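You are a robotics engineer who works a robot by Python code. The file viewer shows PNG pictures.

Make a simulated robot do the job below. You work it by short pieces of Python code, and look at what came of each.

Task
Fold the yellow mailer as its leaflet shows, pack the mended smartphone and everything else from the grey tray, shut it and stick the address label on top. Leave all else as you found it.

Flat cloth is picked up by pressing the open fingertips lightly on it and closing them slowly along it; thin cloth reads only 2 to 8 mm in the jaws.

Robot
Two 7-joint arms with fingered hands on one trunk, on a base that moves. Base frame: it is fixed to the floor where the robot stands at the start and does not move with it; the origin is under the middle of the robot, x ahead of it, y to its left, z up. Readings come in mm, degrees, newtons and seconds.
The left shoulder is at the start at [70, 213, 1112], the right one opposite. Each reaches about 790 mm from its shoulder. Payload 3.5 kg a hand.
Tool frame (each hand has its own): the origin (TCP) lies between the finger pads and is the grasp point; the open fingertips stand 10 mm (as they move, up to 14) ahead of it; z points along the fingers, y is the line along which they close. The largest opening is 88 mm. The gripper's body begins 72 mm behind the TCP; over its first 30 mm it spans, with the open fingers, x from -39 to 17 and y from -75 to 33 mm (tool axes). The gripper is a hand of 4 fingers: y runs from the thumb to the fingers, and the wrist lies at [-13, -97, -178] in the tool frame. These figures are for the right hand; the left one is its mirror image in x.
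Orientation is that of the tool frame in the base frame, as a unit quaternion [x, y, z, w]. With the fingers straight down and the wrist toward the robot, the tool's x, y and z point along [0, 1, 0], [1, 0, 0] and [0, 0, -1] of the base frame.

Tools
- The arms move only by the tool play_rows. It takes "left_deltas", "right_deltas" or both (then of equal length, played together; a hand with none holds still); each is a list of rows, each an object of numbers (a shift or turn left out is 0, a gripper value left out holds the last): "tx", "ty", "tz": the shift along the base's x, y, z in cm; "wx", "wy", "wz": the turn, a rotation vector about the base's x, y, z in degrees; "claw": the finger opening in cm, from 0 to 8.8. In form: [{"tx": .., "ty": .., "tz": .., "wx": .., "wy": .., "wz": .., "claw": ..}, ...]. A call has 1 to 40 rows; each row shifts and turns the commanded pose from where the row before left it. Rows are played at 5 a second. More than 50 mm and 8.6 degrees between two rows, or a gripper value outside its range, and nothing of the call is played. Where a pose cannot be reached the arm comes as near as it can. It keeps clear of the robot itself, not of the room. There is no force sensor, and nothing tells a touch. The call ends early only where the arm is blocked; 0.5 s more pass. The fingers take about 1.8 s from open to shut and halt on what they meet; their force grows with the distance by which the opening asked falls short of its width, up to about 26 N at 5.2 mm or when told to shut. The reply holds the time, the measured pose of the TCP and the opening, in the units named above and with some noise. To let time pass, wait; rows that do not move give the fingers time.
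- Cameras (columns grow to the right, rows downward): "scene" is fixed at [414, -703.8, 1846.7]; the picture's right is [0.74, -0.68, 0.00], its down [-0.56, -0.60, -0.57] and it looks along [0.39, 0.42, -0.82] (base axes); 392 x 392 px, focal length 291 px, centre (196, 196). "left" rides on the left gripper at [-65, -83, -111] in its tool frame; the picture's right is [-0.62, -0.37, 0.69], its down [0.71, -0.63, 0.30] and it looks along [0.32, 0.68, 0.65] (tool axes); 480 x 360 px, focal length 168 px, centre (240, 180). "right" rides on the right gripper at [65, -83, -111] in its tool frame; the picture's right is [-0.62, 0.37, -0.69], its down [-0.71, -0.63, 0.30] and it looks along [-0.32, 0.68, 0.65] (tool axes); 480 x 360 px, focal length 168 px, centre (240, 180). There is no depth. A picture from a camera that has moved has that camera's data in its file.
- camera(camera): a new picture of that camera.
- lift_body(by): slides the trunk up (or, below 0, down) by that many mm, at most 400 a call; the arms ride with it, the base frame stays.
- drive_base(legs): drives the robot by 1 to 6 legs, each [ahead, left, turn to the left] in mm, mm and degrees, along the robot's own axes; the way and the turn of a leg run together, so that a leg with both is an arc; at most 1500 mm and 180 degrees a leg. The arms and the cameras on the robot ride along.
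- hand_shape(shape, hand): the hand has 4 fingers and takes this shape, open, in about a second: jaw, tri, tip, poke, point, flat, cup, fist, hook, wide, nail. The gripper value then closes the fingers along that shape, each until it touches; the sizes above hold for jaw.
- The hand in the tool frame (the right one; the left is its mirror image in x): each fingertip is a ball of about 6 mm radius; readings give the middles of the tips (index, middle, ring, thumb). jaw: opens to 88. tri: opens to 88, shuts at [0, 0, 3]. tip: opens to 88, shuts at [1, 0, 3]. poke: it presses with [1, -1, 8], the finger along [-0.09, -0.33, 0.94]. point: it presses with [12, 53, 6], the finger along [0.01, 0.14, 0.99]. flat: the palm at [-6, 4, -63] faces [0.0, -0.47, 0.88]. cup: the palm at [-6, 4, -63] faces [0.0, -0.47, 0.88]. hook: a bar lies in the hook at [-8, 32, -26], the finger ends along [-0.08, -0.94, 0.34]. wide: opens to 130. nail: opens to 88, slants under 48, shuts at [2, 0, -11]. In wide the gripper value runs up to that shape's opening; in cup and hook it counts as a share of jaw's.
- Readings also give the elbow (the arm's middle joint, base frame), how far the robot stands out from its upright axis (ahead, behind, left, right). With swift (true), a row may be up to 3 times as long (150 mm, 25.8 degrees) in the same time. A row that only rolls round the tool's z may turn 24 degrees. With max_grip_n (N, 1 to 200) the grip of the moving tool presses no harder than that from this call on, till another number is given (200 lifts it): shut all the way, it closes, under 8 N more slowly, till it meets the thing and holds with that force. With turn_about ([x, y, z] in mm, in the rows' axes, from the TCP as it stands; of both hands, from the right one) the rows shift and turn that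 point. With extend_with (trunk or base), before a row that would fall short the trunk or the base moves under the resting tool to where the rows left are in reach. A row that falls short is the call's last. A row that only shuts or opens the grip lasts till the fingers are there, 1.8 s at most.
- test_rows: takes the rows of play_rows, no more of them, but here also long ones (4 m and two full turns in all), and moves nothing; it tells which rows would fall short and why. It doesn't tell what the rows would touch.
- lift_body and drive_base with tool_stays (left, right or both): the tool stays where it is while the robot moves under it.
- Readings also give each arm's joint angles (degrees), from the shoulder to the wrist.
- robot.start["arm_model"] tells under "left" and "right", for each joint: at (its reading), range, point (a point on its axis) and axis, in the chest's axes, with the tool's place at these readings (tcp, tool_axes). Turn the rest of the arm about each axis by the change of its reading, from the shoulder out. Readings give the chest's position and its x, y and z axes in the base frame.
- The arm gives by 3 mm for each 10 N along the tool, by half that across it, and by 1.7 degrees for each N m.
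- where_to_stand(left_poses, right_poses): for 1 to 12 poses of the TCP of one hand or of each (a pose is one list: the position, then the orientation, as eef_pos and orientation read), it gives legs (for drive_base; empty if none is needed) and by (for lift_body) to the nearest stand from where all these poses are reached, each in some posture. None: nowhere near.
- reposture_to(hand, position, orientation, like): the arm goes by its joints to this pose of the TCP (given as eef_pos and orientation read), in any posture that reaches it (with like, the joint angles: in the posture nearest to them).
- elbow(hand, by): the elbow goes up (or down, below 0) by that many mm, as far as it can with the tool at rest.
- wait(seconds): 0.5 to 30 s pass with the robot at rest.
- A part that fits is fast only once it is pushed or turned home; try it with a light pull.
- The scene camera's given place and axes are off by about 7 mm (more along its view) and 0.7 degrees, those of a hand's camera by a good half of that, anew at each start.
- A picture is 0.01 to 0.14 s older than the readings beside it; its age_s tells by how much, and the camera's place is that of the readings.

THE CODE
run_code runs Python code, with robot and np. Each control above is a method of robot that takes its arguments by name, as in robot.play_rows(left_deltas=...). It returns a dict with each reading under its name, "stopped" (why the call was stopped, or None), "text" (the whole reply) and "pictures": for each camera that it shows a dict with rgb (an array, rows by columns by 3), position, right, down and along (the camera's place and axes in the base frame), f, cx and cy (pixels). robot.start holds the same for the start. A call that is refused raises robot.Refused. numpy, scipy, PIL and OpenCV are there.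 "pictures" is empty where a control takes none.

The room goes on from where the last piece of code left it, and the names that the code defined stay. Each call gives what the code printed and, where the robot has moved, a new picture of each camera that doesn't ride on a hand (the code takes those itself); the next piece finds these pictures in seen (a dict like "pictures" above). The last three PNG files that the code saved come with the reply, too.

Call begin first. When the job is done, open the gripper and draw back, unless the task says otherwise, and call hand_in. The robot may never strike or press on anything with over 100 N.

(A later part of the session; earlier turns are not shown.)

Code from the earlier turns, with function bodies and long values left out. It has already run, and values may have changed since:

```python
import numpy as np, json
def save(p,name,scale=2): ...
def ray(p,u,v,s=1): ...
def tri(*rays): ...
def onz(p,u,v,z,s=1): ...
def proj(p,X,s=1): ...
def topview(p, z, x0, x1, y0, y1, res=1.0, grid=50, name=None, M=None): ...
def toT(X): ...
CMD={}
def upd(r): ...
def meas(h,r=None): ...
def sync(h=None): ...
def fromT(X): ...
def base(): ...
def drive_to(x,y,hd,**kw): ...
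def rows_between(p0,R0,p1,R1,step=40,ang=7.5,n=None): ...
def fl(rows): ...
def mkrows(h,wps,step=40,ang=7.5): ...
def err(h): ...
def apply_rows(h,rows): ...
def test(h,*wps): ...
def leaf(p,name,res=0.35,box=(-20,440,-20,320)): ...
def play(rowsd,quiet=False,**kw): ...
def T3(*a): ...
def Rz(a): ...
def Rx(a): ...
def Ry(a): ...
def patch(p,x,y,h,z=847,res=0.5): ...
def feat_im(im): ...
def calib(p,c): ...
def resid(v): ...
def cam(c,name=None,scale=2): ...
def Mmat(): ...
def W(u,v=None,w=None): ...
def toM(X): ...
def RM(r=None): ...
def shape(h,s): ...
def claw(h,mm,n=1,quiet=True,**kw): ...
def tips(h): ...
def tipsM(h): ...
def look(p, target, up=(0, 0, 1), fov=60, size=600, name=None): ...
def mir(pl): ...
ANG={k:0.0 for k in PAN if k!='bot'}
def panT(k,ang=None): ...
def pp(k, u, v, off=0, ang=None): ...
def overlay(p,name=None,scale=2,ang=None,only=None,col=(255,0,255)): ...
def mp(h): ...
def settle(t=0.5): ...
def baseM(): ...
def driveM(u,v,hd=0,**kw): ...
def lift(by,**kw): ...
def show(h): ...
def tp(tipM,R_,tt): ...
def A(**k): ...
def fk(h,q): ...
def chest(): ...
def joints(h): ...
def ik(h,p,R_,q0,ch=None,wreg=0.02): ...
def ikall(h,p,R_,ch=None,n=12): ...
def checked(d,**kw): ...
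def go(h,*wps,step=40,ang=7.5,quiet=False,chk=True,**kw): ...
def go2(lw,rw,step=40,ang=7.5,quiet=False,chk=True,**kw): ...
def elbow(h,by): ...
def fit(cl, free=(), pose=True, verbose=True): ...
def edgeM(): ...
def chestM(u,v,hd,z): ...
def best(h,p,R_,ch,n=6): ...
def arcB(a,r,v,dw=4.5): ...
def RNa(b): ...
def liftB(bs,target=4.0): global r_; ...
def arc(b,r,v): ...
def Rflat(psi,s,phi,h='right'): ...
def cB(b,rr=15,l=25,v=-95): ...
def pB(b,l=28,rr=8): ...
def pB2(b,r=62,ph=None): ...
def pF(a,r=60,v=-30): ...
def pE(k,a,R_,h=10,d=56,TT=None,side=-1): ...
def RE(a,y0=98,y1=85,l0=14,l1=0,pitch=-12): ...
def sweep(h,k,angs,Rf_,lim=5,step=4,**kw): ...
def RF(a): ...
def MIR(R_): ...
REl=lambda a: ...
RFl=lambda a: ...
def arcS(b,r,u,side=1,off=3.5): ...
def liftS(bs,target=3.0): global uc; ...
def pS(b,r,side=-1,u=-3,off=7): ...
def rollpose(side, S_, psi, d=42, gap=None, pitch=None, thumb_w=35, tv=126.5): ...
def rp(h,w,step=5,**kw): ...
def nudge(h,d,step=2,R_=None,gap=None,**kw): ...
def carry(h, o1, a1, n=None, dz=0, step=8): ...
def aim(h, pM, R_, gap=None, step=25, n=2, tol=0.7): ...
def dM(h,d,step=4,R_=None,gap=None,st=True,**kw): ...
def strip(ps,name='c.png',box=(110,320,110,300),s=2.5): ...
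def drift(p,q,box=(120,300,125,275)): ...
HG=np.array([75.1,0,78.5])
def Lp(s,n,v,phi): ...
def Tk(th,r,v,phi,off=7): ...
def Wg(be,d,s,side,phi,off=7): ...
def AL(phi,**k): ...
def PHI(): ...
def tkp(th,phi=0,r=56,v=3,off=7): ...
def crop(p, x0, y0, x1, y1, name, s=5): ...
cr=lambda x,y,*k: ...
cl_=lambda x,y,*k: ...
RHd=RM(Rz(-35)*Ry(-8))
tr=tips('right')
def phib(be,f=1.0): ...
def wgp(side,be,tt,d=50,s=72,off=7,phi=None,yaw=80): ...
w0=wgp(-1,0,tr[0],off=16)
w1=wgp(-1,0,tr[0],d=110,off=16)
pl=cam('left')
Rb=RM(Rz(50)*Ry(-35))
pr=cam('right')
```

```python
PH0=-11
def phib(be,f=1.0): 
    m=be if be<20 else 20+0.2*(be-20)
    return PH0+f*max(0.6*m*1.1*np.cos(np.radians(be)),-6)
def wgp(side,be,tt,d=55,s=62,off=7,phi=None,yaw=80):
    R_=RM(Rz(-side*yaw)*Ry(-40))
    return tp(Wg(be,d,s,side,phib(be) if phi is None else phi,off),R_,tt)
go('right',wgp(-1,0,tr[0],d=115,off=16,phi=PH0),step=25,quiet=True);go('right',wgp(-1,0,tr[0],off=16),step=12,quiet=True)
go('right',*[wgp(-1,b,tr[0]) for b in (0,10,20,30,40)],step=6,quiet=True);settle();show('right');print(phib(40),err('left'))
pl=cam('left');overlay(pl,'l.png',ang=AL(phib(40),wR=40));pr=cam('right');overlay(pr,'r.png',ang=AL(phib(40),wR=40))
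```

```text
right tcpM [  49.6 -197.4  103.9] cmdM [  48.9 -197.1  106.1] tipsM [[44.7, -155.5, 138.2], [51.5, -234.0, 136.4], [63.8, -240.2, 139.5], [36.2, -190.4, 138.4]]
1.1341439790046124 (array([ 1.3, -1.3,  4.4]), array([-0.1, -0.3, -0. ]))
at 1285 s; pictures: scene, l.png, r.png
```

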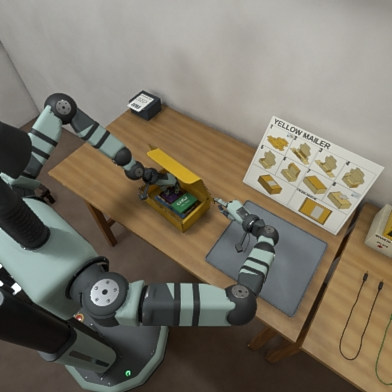

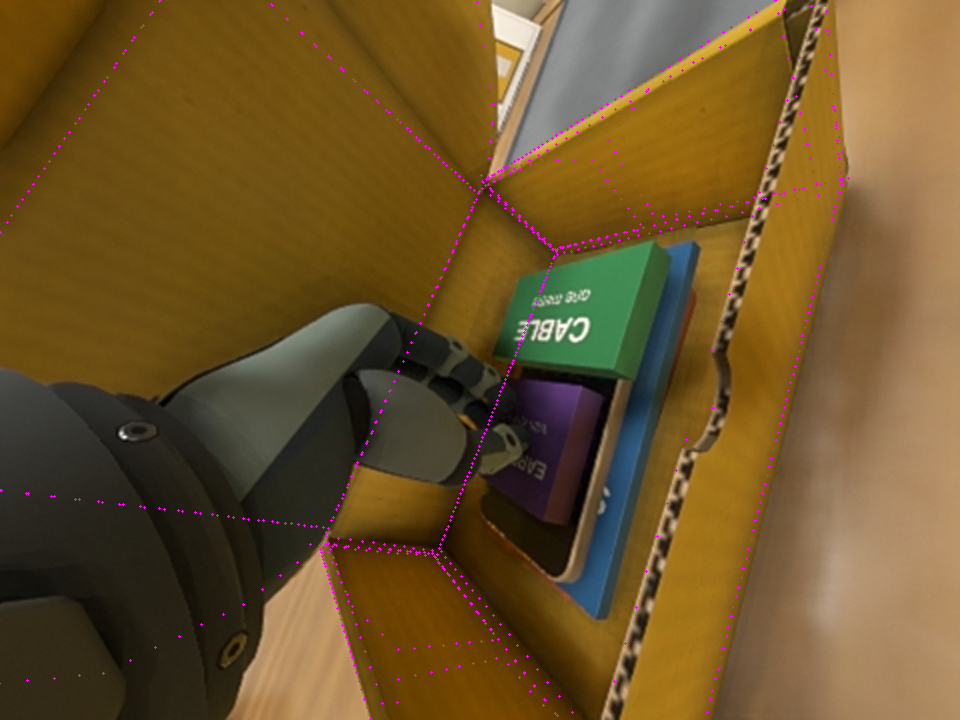

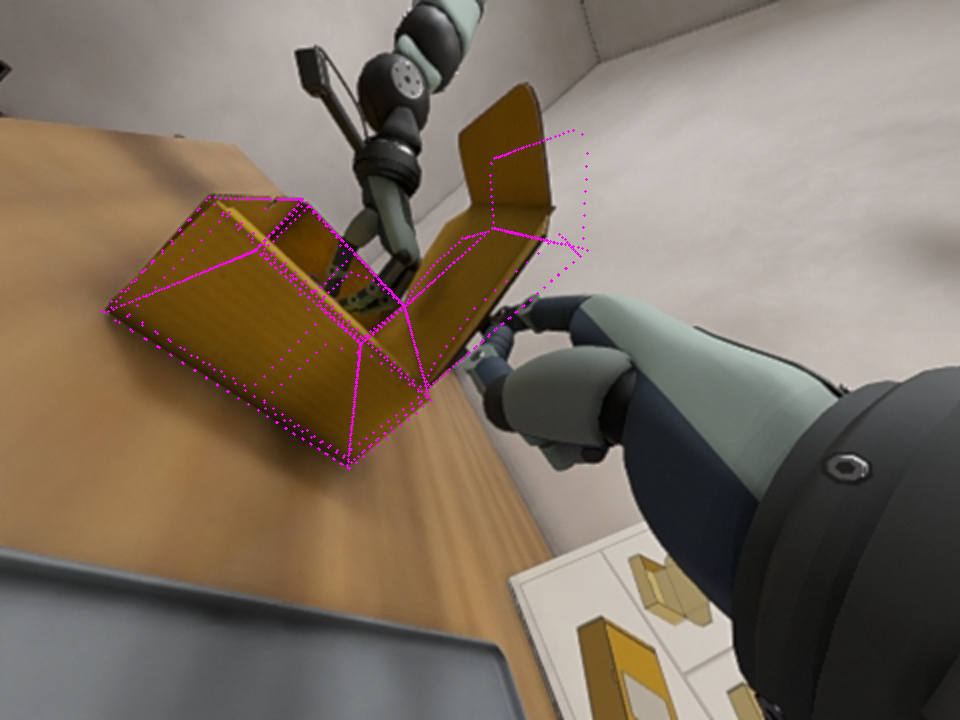

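```python
ANG['lid']=14.
fit([(pr,553,208,2,'lid',302.5,-108),(pr,471,205,2,'lid',302.5,108),(pr,462,131,2,'tuck',374,89),(pr,526,83,2,'tuck',374,-89)],free=['lid','tuck'],pose=False)
def wingfrom(t,phi,side=-1):
    a=np.radians(phi);q=np.array(t)-HG;s=q@[-np.sin(a),0,np.cos(a)];n=q@[-np.cos(a),0,-np.sin(a)];x=side*t[1]-108
    rho=np.hypot(x,n);return round(np.degrees(np.arctan2(n,x)+np.arcsin(7/rho)),1),round(np.sqrt(rho**2-49),1),round(s,1)
print(PHI(),wingfrom(tipsM('right')[0],PHI()),wingfrom([32.7,-142.3,144.7],26),err('right'))
crop(pr,380,150,640,420,'r.png',7)
```

```text
MF {'o': array([ 791. , -175.6,  841. ]), 'a': np.float64(5.36145221533575)} {'lid': 14.2, 'tuck': 51.4} res px [ 1.9  0.7  0.6  0.2 -1.   0.8  0.2 -2.2]
15.277385861888177 (np.float64(24.1), np.float64(48.9), np.float64(65.6)) (np.float64(26.2), np.float64(34.8), np.float64(78.1)) (array([ 0.8, -0.3, -2.2]), array([-0.1,  0.2, -0. ]))
at 1285 s; pictures: r.png
```

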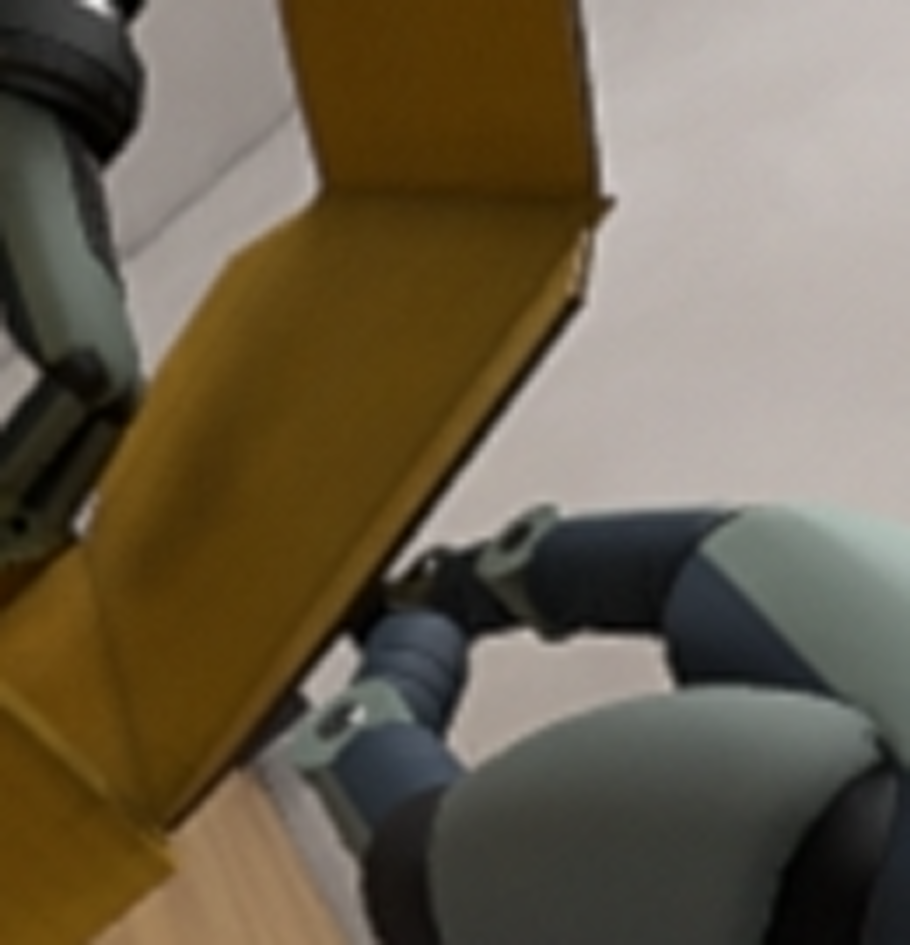

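```python
ANG['tuck']=55.
def wq(side,be,phi,tt,d=43,s=42,off=7,yaw=80): return wgp(side,be,tt,d=d,s=s,off=off,phi=phi,yaw=yaw)
go('right',wq(-1,18,8,tr[0],46,55),wq(-1,20,8,tr[0]),wq(-1,30,12,tr[0],44),wq(-1,40,13,tr[0],44),wq(-1,50,12,tr[0],44),step=4,quiet=True);settle();show('right');print(err('left'))
pl=cam('left');overlay(pl,'l.png',ang=AL(12,wR=50));pr=cam('right');overlay(pr,'r.png',ang=AL(12,wR=50))
```

```text
right tcpM [  43.4 -185.4   77.5] cmdM [  42.8 -184.1   79.7] tipsM [[37.7, -144.2, 110.8], [45.3, -222.1, 109.9], [57.6, -228.4, 112.9], [30.1, -178.5, 112.1]]
(array([ 1.1, -1.3,  4.6]), array([-0.2, -0.2,  0. ]))
at 1289 s; pictures: scene, l.png, r.png
```

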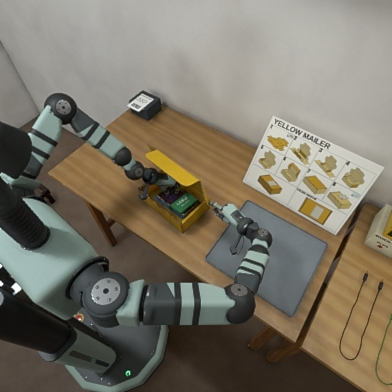

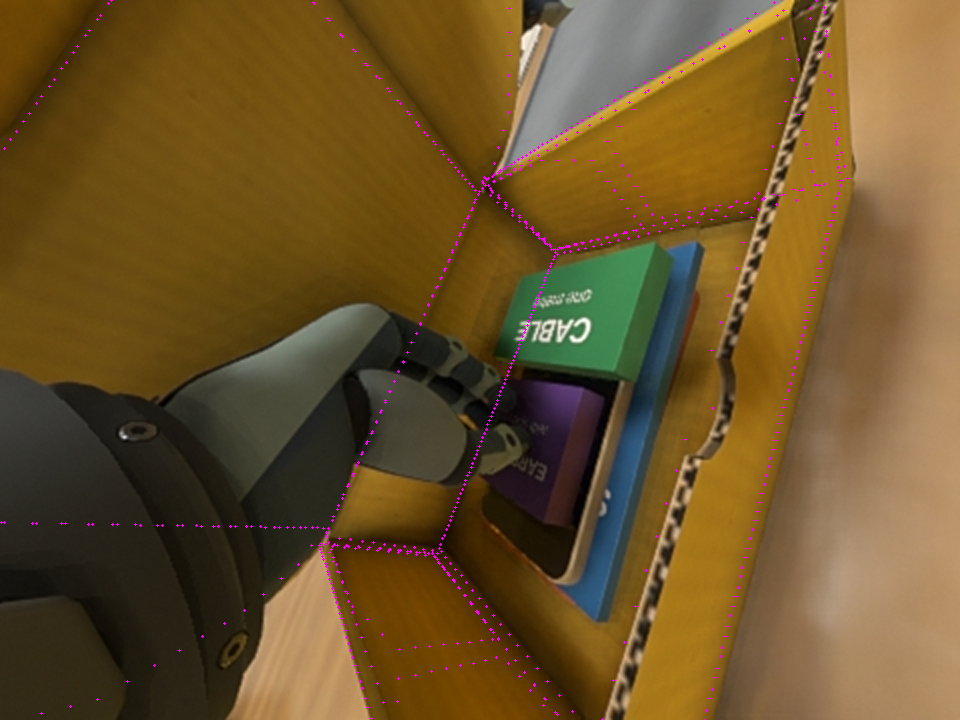

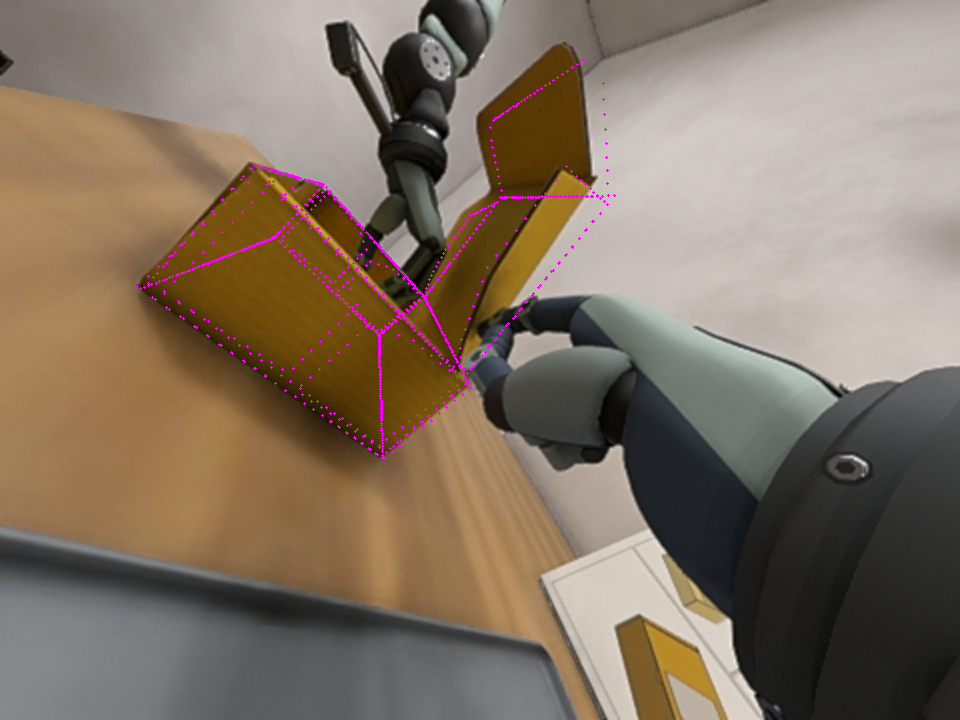

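```python
go('right',wq(-1,60,14,tr[0],42,43),wq(-1,75,10,tr[0],42,44),wq(-1,90,6,tr[0],42,45),step=4,quiet=True);settle();show('right');print(err('left'))
pl=cam('left');overlay(pl,'l.png',ang=AL(6,wR=90));pr=cam('right');overlay(pr,'r.png',ang=AL(6,wR=90))
```

```text
right tcpM [  32.6 -157.3   83.2] cmdM [  33.6 -157.4   85. ] tipsM [[28.7, -114.6, 118.5], [34.5, -194.0, 115.6], [46.8, -200.2, 118.7], [19.1, -150.4, 117.7]]
(array([ 0.9, -1.2,  4.4]), array([-0.2, -0.4, -0.1]))
at 1292 s; pictures: scene, l.png, r.png
```

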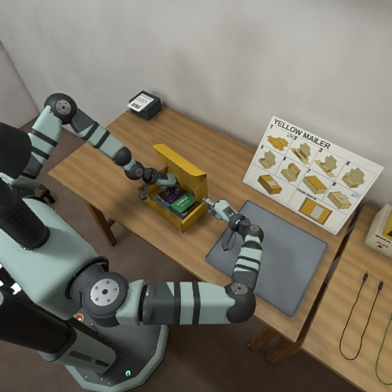

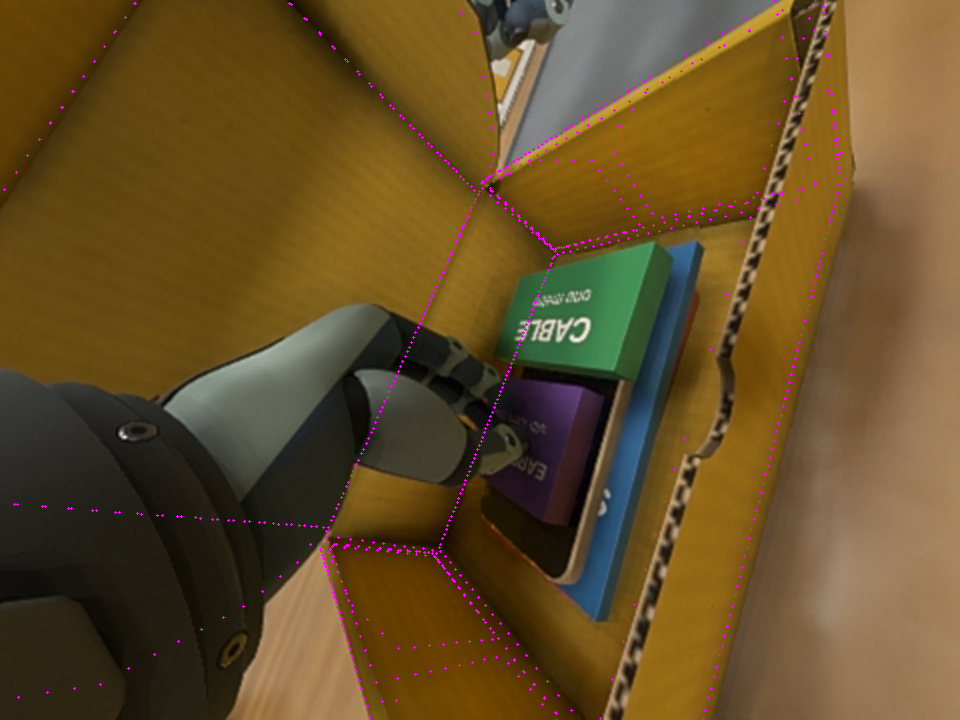

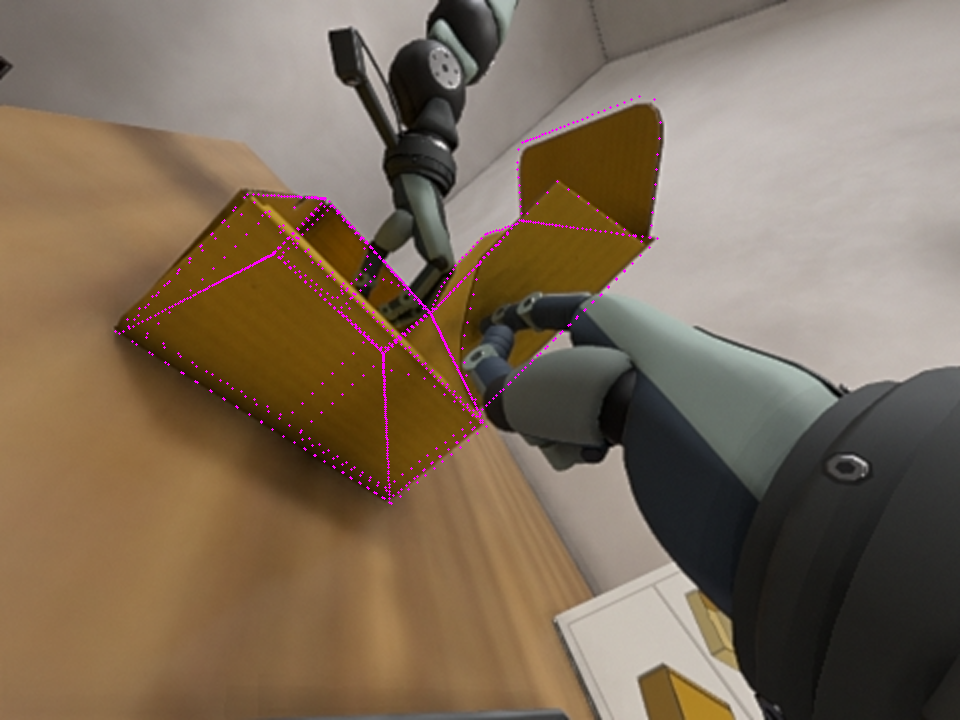

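```python
go('right',wq(-1,103,3,tr[0],42,46),wq(-1,115,0,tr[0],42,46),step=4,quiet=True);settle();show('right')
pr=cam('right');overlay(pr,'r0.png',ang=AL(0,wR=115))
go('right',wq(-1,125,-3,tr[0],42,46),step=3,quiet=True);settle();show('right')
pl=cam('left');overlay(pl,'l.png',ang=AL(-3,wR=125));pr=cam('right');overlay(pr,'r.png',ang=AL(-3,wR=125))
```

```text
right tcpM [  38.8 -141.1   89. ] cmdM [  39.1 -139.    90.7] tipsM [[33.9, -98.7, 123.1], [40.8, -177.8, 121.4], [53.2, -183.9, 124.4], [25.4, -134.2, 123.5]]
right tcpM [  43.3 -133.8   90.4] cmdM [  44.1 -132.1   92.6] tipsM [[38.3, -93.0, 123.7], [45.3, -170.5, 122.8], [57.6, -176.6, 125.9], [29.8, -127.0, 124.9]]
at 1296 s; pictures: scene, r0.png, l.png, r.png
```

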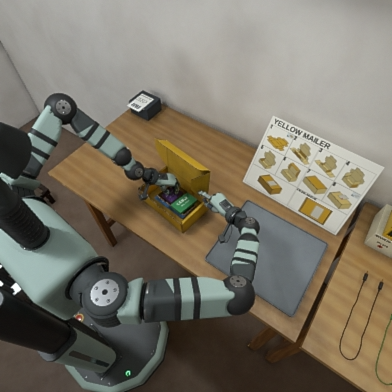

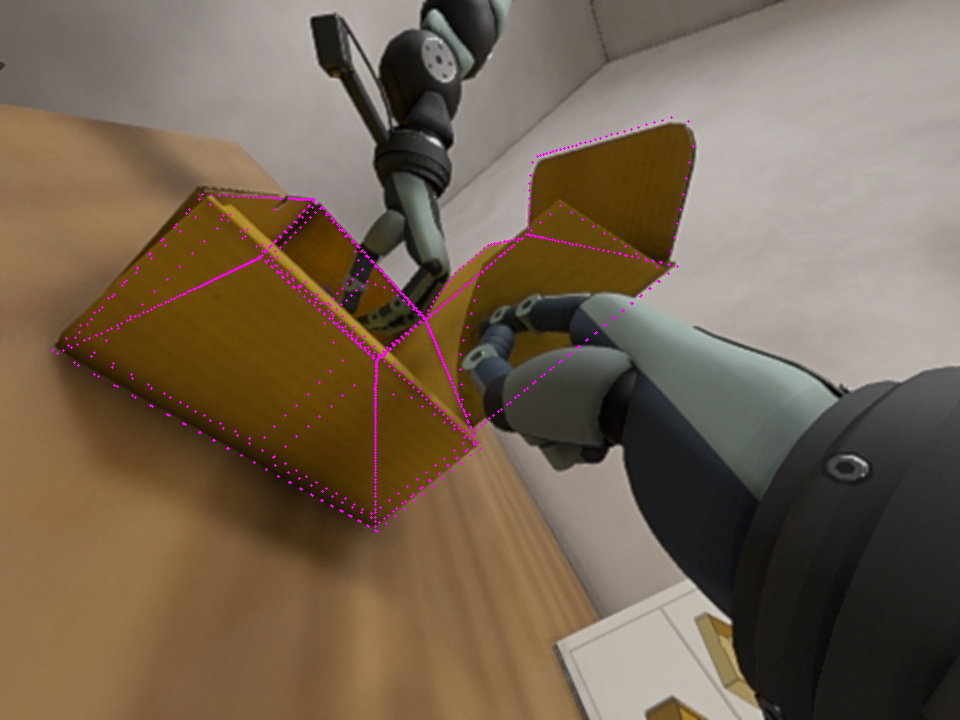

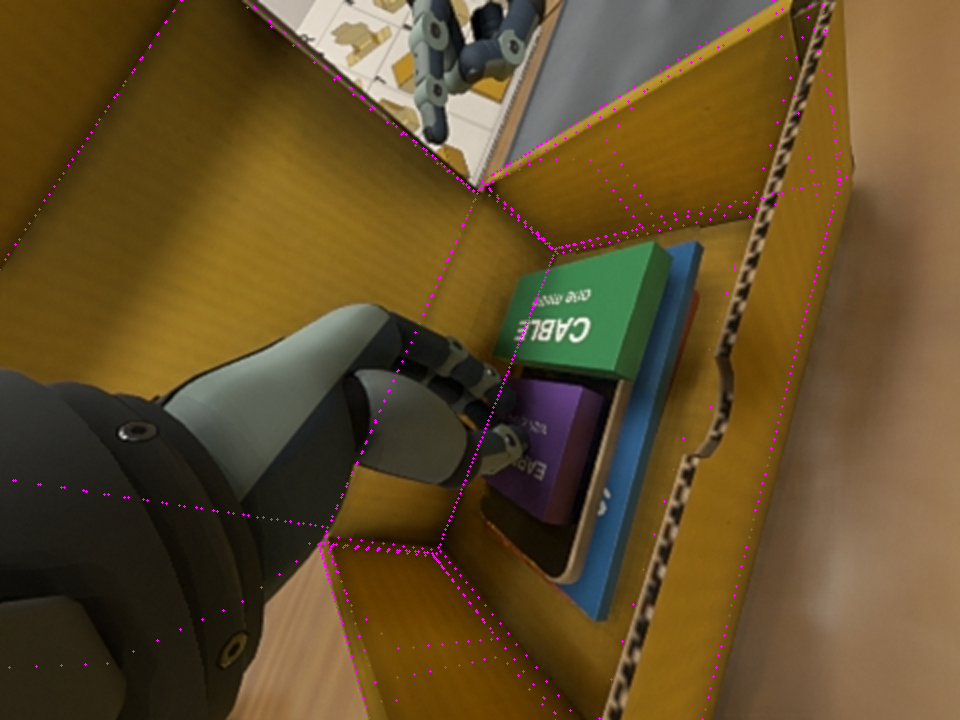

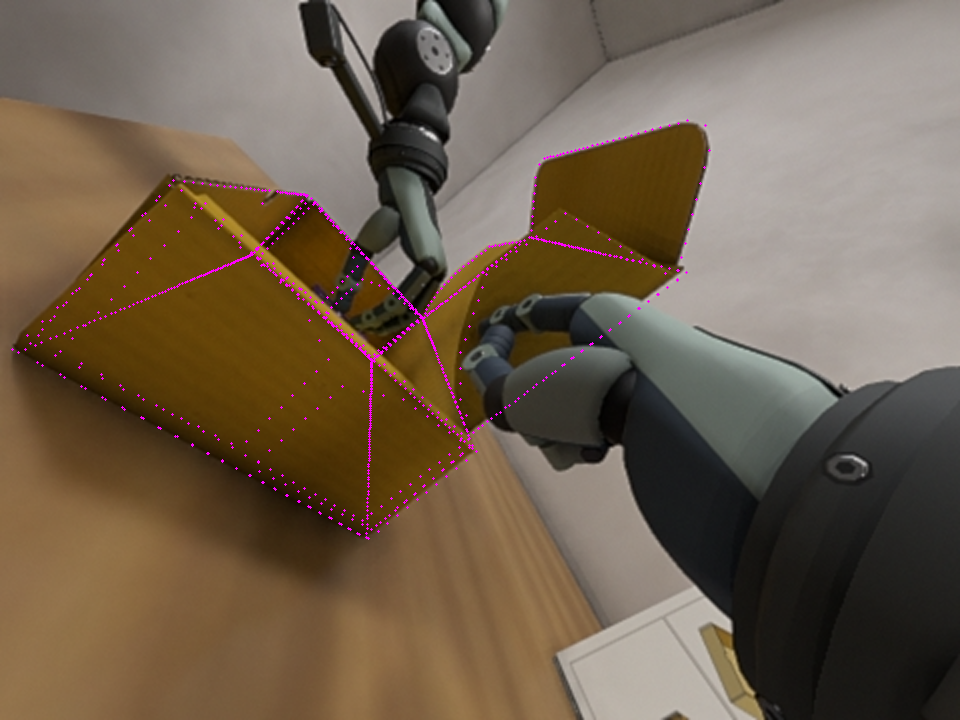

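```python
crop(pl,340,0,600,240,'c.png',7);print(toM(pl['position']))
go('right',wq(-1,105,0,tr[0],42,46),wq(-1,80,2,tr[0],42,46),step=5,quiet=True)
go('right',tp((0,-200,170),RM(Rz(55)*Ry(-35)),tr[0]),step=20,quiet=True);settle()
pl=cam('left');overlay(pl,'l.png',ang=AL(2,wR=90));pr=cam('right');overlay(pr,'r.png',ang=AL(2,wR=90))
```

```text
[-113.3   21.4  152.2]
at 1300 s; pictures: scene, c.png, l.png, r.png
```

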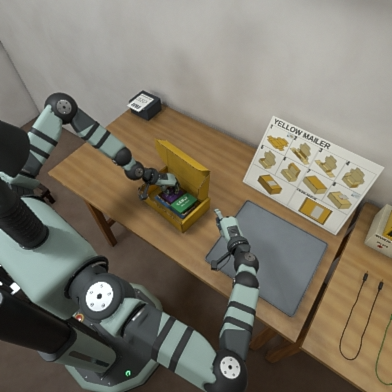

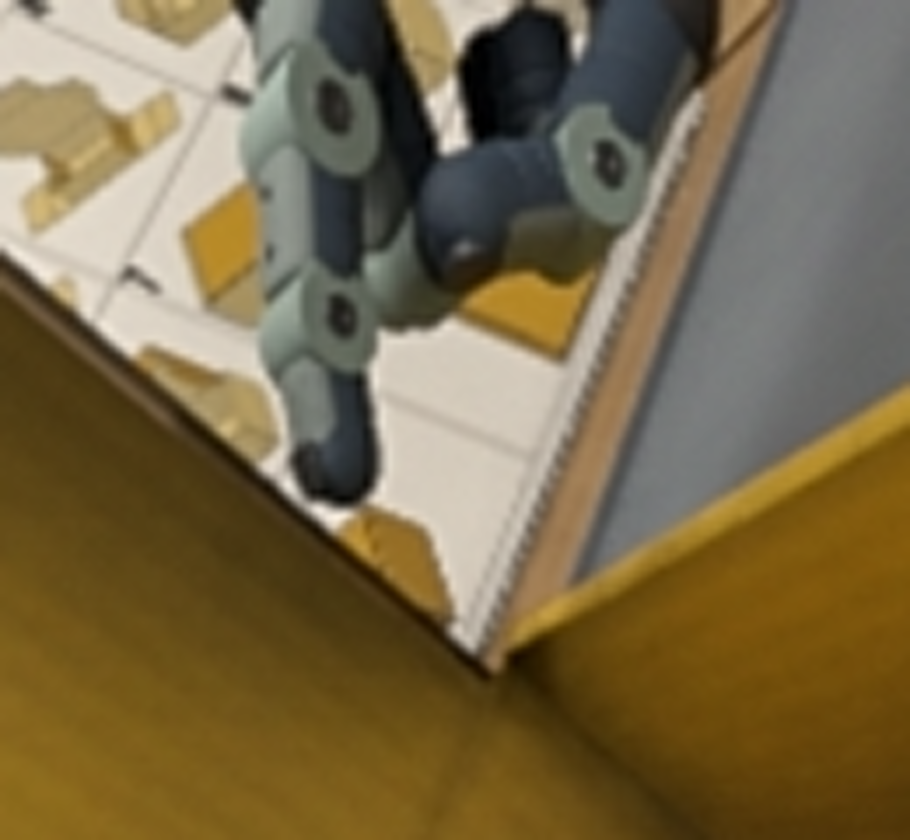

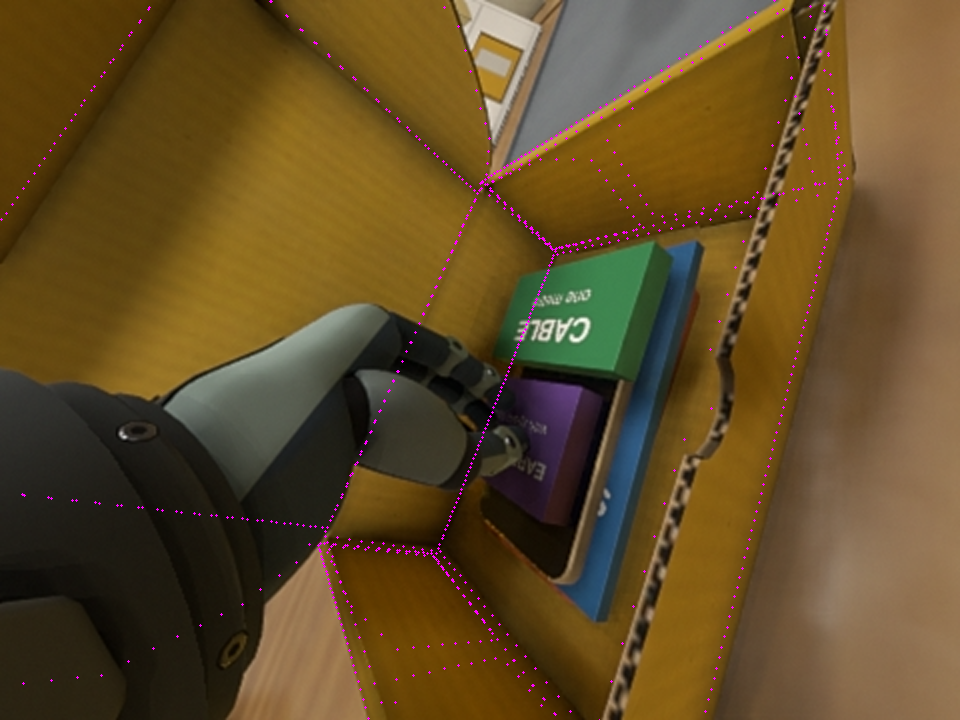

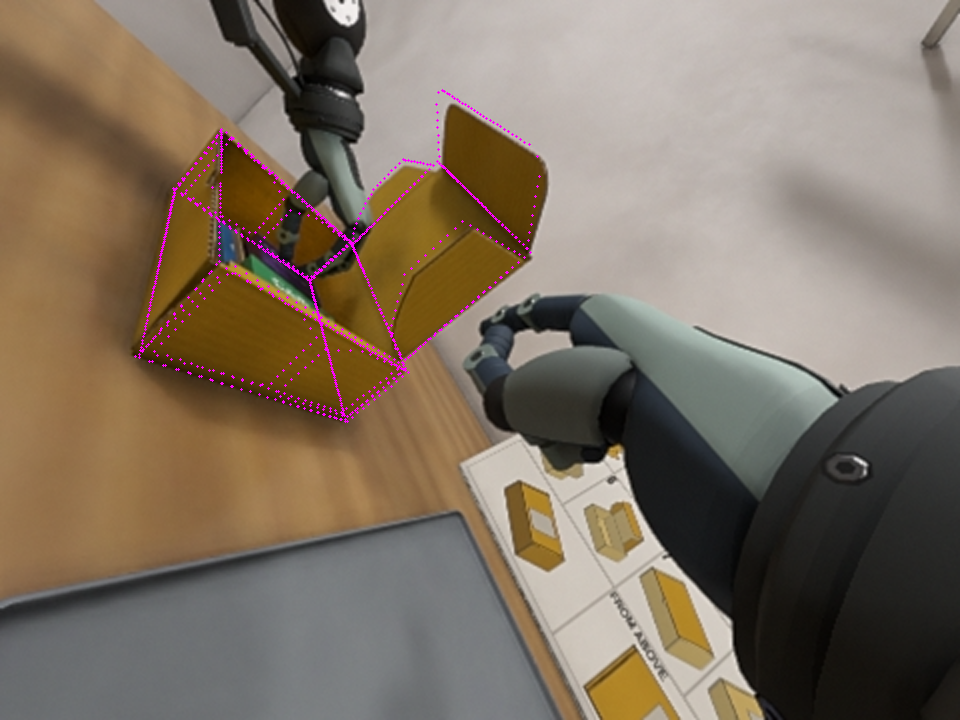

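```python
ANG['wR']=82.;ANG['lid']=-2.
fit([(pr,474,229,2,'wR',273,-175),(pr,415,272,2,'wR',217,-175),(pr,531,257,2,'lid',302.5,-108),(pr,444,166,2,'lid',302.5,108),(pr,407,167,2,'wL',273,175),(pr,449,105,2,'tuck',371,96)],free=['lid','wR','tuck'],pose=False);print(PHI())
go('right',wq(-1,65,0,tr[0],42,46),step=20,quiet=True)
go('right',wq(-1,90,0,tr[0],42,46),wq(-1,110,-1,tr[0],42,46),wq(-1,125,-3,tr[0],42,46),wq(-1,137,-5,tr[0],42,46),step=4,quiet=True);settle();show('right')
pr=cam('right');overlay(pr,'r0.png',ang=AL(-5,wR=135))
go('right',wq(-1,115,-2,tr[0],42,46),wq(-1,85,0,tr[0],42,46),step=5,quiet=True)
go('right',tp((0,-200,170),RM(Rz(55)*Ry(-35)),tr[0]),step=20,quiet=True);settle()
pl=cam('left');overlay(pl,'l.png',ang=AL(-2,wR=92));pr=cam('right');overlay(pr,'r.png',ang=AL(-2,wR=92))
```

```text
MF {'o': array([ 791. , -175.6,  841. ]), 'a': np.float64(5.36145221533575)} {'lid': -3.2, 'wR': 89.3, 'tuck': 54.2} res px [ 0.2 -1.5 -0.6  1.5  1.9  1.5 -0.8  1.4  0.1 -0.9  0.1 -1. ]
-2.100958687728081
right tcpM [  50.3 -123.9   92.5] cmdM [  50.5 -124.5   93.4] tipsM [[44.7, -83.3, 126.0], [52.3, -160.7, 124.8], [64.6, -166.7, 127.9], [36.6, -117.2, 127.0]]
at 1310 s; pictures: scene, r0.png, l.png, r.png
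```

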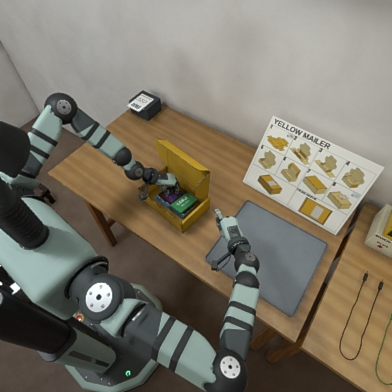

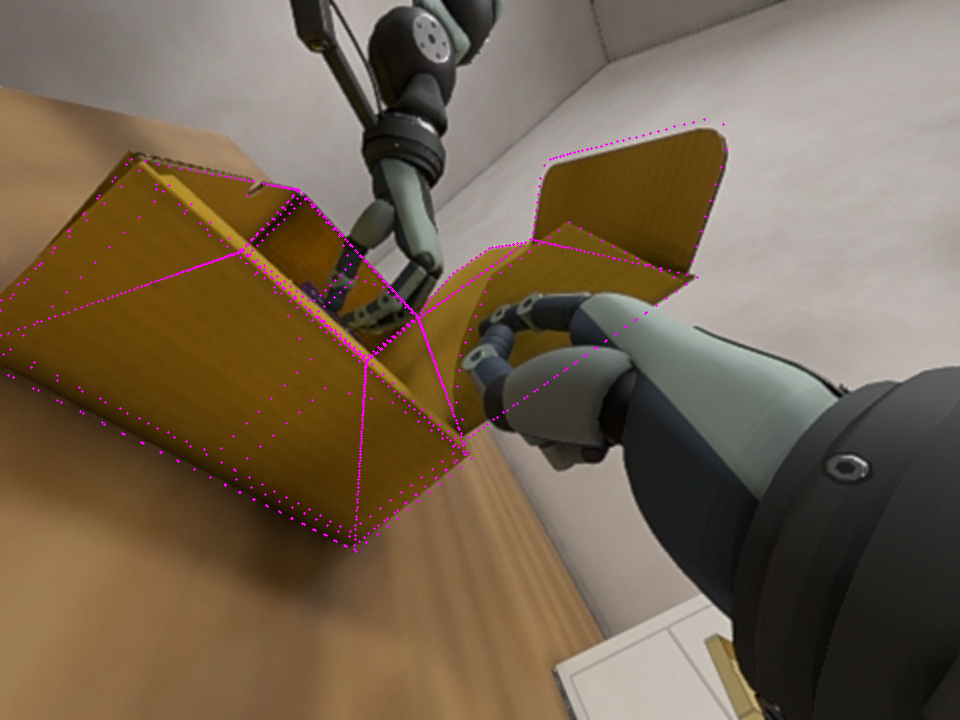

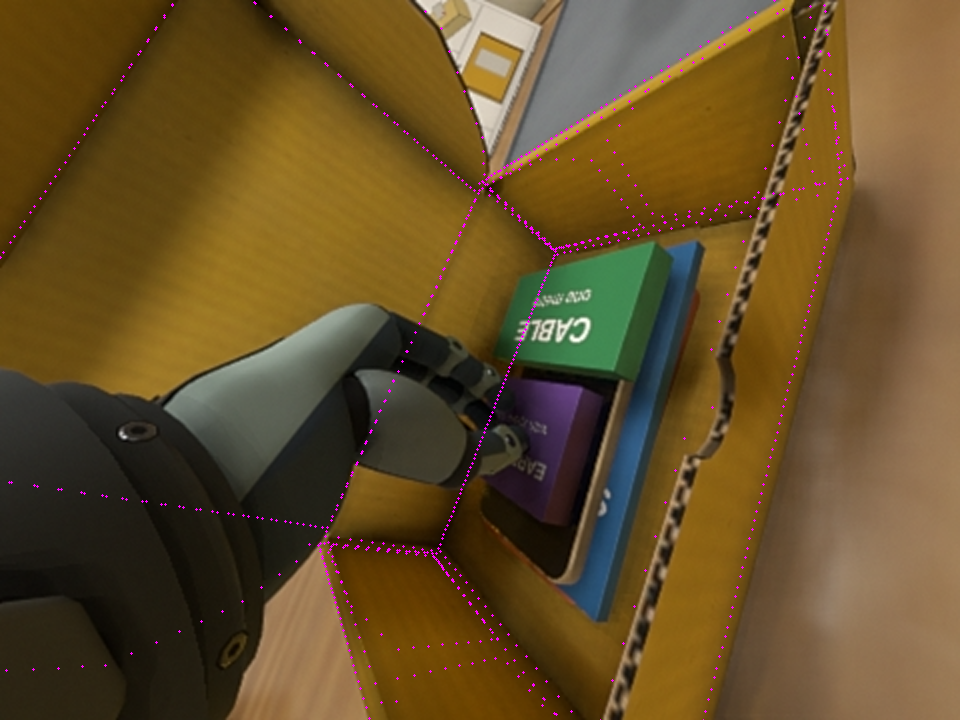

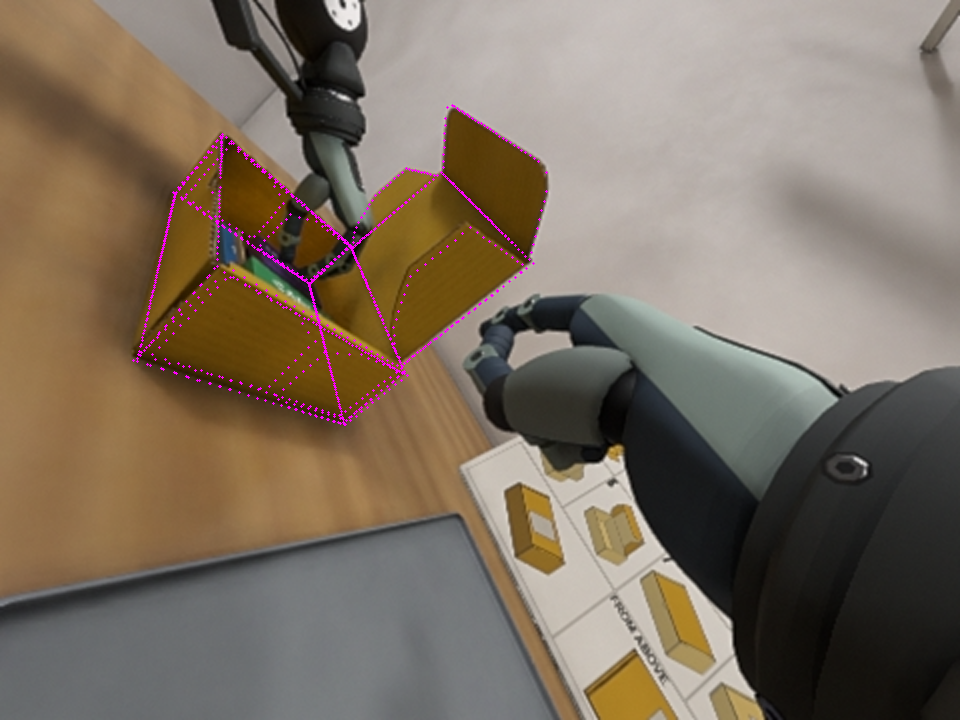

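```python
ANG['wR']=96.
dM('left',(0,0,25),step=6)
go('left',(W(-25,40,135),RHd),step=20,quiet=True)
go('left',(W(-60,220,150),RM(Rz(-55)*Ry(-35))),step=30,quiet=True)
shape('left','point');claw('left',80);settle();tl=tips('left');print(tl)
RHr=RM(Rz(22)*Ry(-8))
go('right',(W(-90,-170,150),RM(Rz(40)*Ry(-20))),step=30,quiet=True)
shape('right','jaw');claw('right',8);settle()
go('right',(W(-80,-40,135),RM(Rz(25)*Ry(-15))),(W(-10,-30,115),RHr),step=25,quiet=True)
aim('right',(3,-32,62),RHr,step=15)
def touch(h,dz=2,n=12,thr=2.5):
    e0=err(h)[0][2]
    for i in range(n):
        p,R0=CMD[h];go(h,(p-[0,0,dz],R0),quiet=True);settle();e=err(h)[0][2]
        if e-e0>thr: break
    print(h,'touch at',mp(h),'err',round(e-e0,1),tipsM(h).round(1).tolist());return e-e0
e=touch('right',2.5,10,4)
pl=cam('left');overlay(pl,'l.png',ang=AL(-2));pr=cam('right');overlay(pr,'r.png',ang=AL(-2))
```

```text
left tcp [ 5.3 25.1 70.8] tips [[11.2, 15.3, 69.1], [19.5, 26.7, 69.4], [27.3, 38.4, 72.2], [-3.7, 30.4, 66.1]] gap 8.2
[[-12.6  52.9  -0.4]
 [  7.8  -6.2 -48.2]
 [ 21.2  -8.2 -52.6]
 [-14.9  25.8 -23.5]]
right hand would fall short: row 1, 2, 4 (row 1: joint 4 at its end (1 is at the shoulder); short by 21.0 mm and 3.0 degrees; another posture of the arm reaches the last pose; with extend_with the robot looks for a place from which the rows are in reach)
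right fingertips at the last pose, as now bent (base frame): [[790.0, -197.0, 952.0], [797.0, -209.0, 951.0], [803.0, -221.0, 954.0], [774.0, -211.0, 949.0]]
Traceback (most recent call last):
  File "code184", line 9, in <module>
    go('right',(W(-80,-40,135),RM(Rz(25)*Ry(-15))),(W(-10,-30,115),RHr),step=25,quiet=True)
    ~~^^^^^^^^^^^^^^^^^^^^^^^^^^^^^^^^^^^^^^^^^^^^^^^^^^^^^^^^^^^^^^^^^^^^^^^^^^^^^^^^^^^^^
  File "code20", line 36, in go
    if chk: checked({h:rows[i:i+40]})
            ~~~~~~~^^^^^^^^^^^^^^^^^^
  File "code20", line 32, in checked
    print(r['text']);raise RuntimeError('not in reach; nothing moved')
                     ^^^^^^^^^^^^^^^^^^^^^^^^^^^^^^^^^^^^^^^^^^^^^^^^^
RuntimeError: not in reach; nothing moved
at 1327 s; pictures: scene
```

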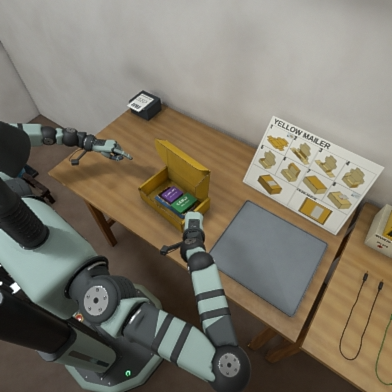

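```python
show('right')
go('right',(W(-60,-150,125),RM(Rz(45)*Ry(-5))),(W(-55,-45,118),RM(Rz(30)*Ry(-3))),(W(-10,-30,112),RHr),step=25,quiet=True)
aim('right',(3,-32,62),RHr,step=15)
def touch(h,dz=2,n=12,thr=2.5):
    e0=err(h)[0][2]
    for i in range(n):
        p,R0=CMD[h];go(h,(p-[0,0,dz],R0),quiet=True);settle();e=err(h)[0][2]
        if e-e0>thr: break
    print(h,'touch at',mp(h),'err',round(e-e0,1),tipsM(h).round(1).tolist());return e-e0
e=touch('right',2.5,10,4)
pl=cam('left');overlay(pl,'l.png',ang=AL(-2));pr=cam('right');overlay(pr,'r.png',ang=AL(-2))
```

```text
right tcpM [ -90.  -169.9  148.2] cmdM [ -90. -170.  150.] tipsM [[-85.0, -159.0, 148.7], [-76.3, -170.0, 147.5], [-66.8, -180.8, 150.6], [-97.4, -175.0, 141.9]]
right tcpM [  3.8 -31.5  61.8] cmdM [  2.6 -33.6  64.8] tipsM [[11.8, -22.8, 60.1], [16.5, -36.0, 59.0], [22.7, -49.0, 62.1], [-5.8, -34.6, 57.4]]
right touch at [  1.7 -31.3  53.4] err 4.1 [[9.7, -22.6, 51.7], [14.4, -35.8, 50.6], [20.6, -48.8, 53.7], [-6.7, -35.3, 50.2]]
at 1338 s; pictures: scene, l.png, r.png
```

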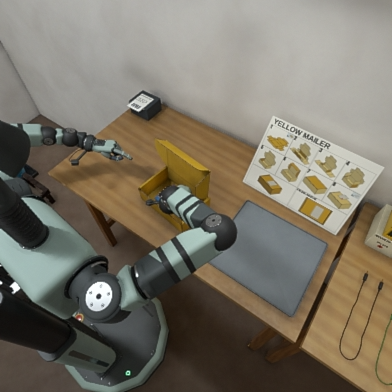

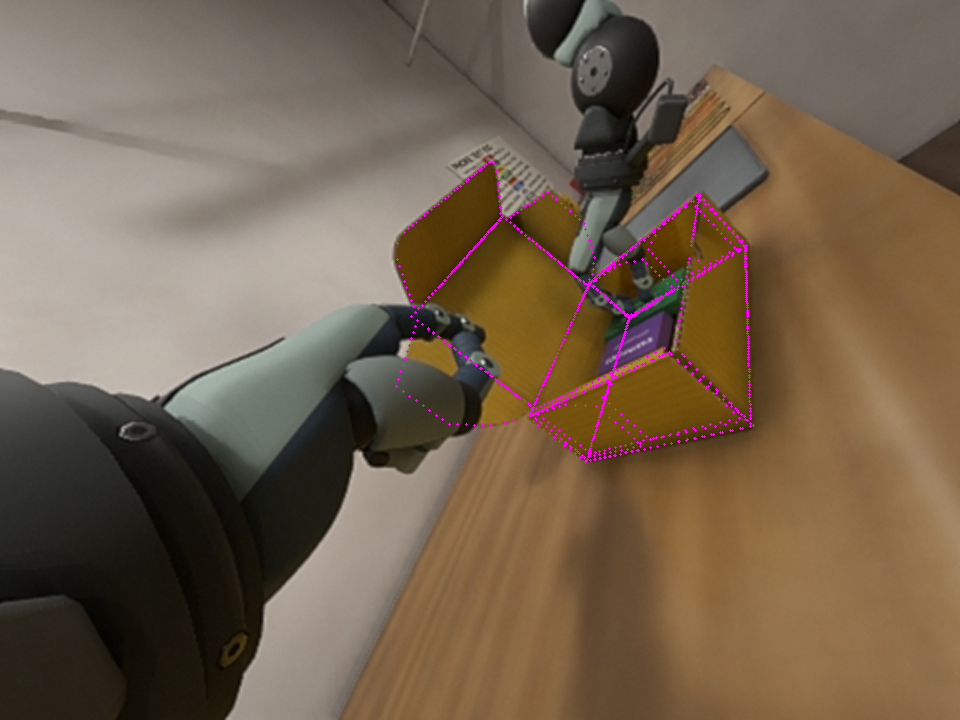

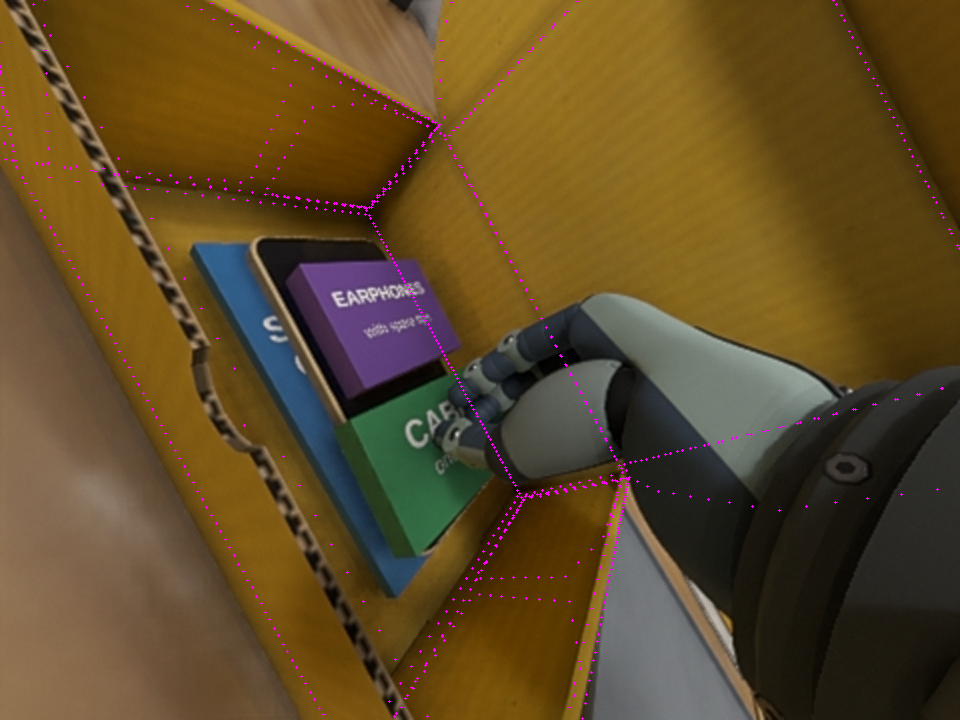

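```python
print([toM(onz(pr,x,y,841+z,2)).round(0) for x,y,z in [(192,245,19),(397,592,19),(255,242,27),(352,424,43),(414,556,43)]])
Rb=RM(Rz(-50)*Ry(-35))
go('left',tp(Lp(105,45,125,-2),Rb,tl[0]),tp(Lp(105,14,85,-2),Rb,tl[0]),step=15,quiet=True)
go('left',*[tp(Lp(105,7,85,f),Rb,tl[0]) for f in (-5,-15,-25)],step=8,quiet=True);settle()
go('left',tp(Lp(105,7,85,-5),Rb,tl[0]),tp((30,130,185),Rb,tl[0]),tp((10,215,175),Rb,tl[0]),step=15,quiet=True)
go('left',wq(1,0,-11,tl[0],115,50,18),step=25,quiet=True);go('left',wq(1,0,-11,tl[0],44,43,16),step=10,quiet=True);settle();show('left')
go('left',wq(1,0,-10,tl[0],44,42),wq(1,10,0,tl[0],44,42),wq(1,20,8,tl[0],44,42),wq(1,30,12,tl[0],44,42),wq(1,40,13,tl[0],44,42),wq(1,50,12,tl[0],44,42),step=4,quiet=True);settle();show('left');print(err('right'))
pl=cam('left');overlay(pl,'l.png',ang=AL(12,wL=50));pr=cam('right');overlay(pr,'r.png',ang=AL(12,wL=50))
```

```text
[array([-48.,  76.,  19.]), array([-43., -78.,  19.]), array([-30.,  72.,  27.]), array([-41., -11.,  43.]), array([-45., -62.,  43.])]
left hand would fall short: row 6 (row 6: the arm is stretched; short by 9.0 mm and 2.0 degrees; the last pose is in reach with the trunk moved by -100.0 mm; with extend_with the robot looks for a place from which the rows are in reach)
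left fingertips at the last pose, as now bent (base frame): [[874.0, 57.0, 964.0], [872.0, 135.0, 963.0], [883.0, 143.0, 964.0], [860.0, 90.0, 964.0]]
Traceback (most recent call last):
  File "code186", line 6, in <module>
    go('left',wq(1,0,-11,tl[0],115,50,18),step=25,quiet=True);go('left',wq(1,0,-11,tl[0],44,43,16),step=10,quiet=True);settle();show('left')
    ~~^^^^^^^^^^^^^^^^^^^^^^^^^^^^^^^^^^^^^^^^^^^^^^^^^^^^^^^
  File "code20", line 36, in go
    if chk: checked({h:rows[i:i+40]})
            ~~~~~~~^^^^^^^^^^^^^^^^^^
  File "code20", line 32, in checked
    print(r['text']);raise RuntimeError('not in reach; nothing moved')
                     ^^^^^^^^^^^^^^^^^^^^^^^^^^^^^^^^^^^^^^^^^^^^^^^^^
RuntimeError: not in reach; nothing moved
at 1348 s; pictures: scene
```

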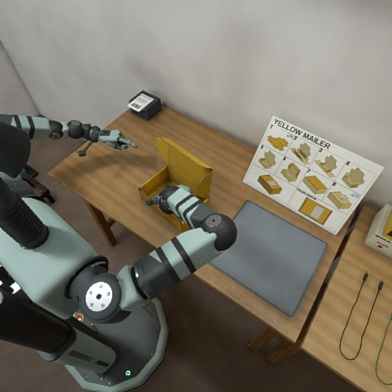

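```python
Y=70
go('left',wq(1,0,-11,tl[0],88,45,15,Y),step=20,quiet=True);go('left',wq(1,0,-11,tl[0],44,43,16,Y),step=10,quiet=True);settle();show('left')
go('left',wq(1,0,-10,tl[0],44,42,yaw=Y),wq(1,10,0,tl[0],44,42,yaw=75),wq(1,20,8,tl[0],44,42),wq(1,30,12,tl[0],44,42),wq(1,40,13,tl[0],44,42),wq(1,50,12,tl[0],44,42),step=4,quiet=True);settle();show('left');print(err('right'))
pl=cam('left');overlay(pl,'l.png',ang=AL(12,wL=50));pr=cam('right');overlay(pr,'r.png',ang=AL(12,wL=50))
```

```text
left tcpM [ 96.3 195.8  81. ] cmdM [ 97.1 194.1  83.3] tipsM [[99.8, 155.2, 114.6], [91.4, 232.0, 114.0], [102.5, 240.7, 116.1], [83.9, 186.3, 115.6]]
left tcpM [ 43.9 184.9  77.9] cmdM [ 43.2 183.5  79.2] tipsM [[39.3, 142.1, 112.5], [45.2, 221.6, 110.6], [57.6, 228.3, 112.7], [30.0, 177.9, 112.5]]
(array([-1.1,  1.1, -0.1]), array([ 0.1, -0.2, -0.1]))
at 1356 s; pictures: scene, l.png, r.png
```

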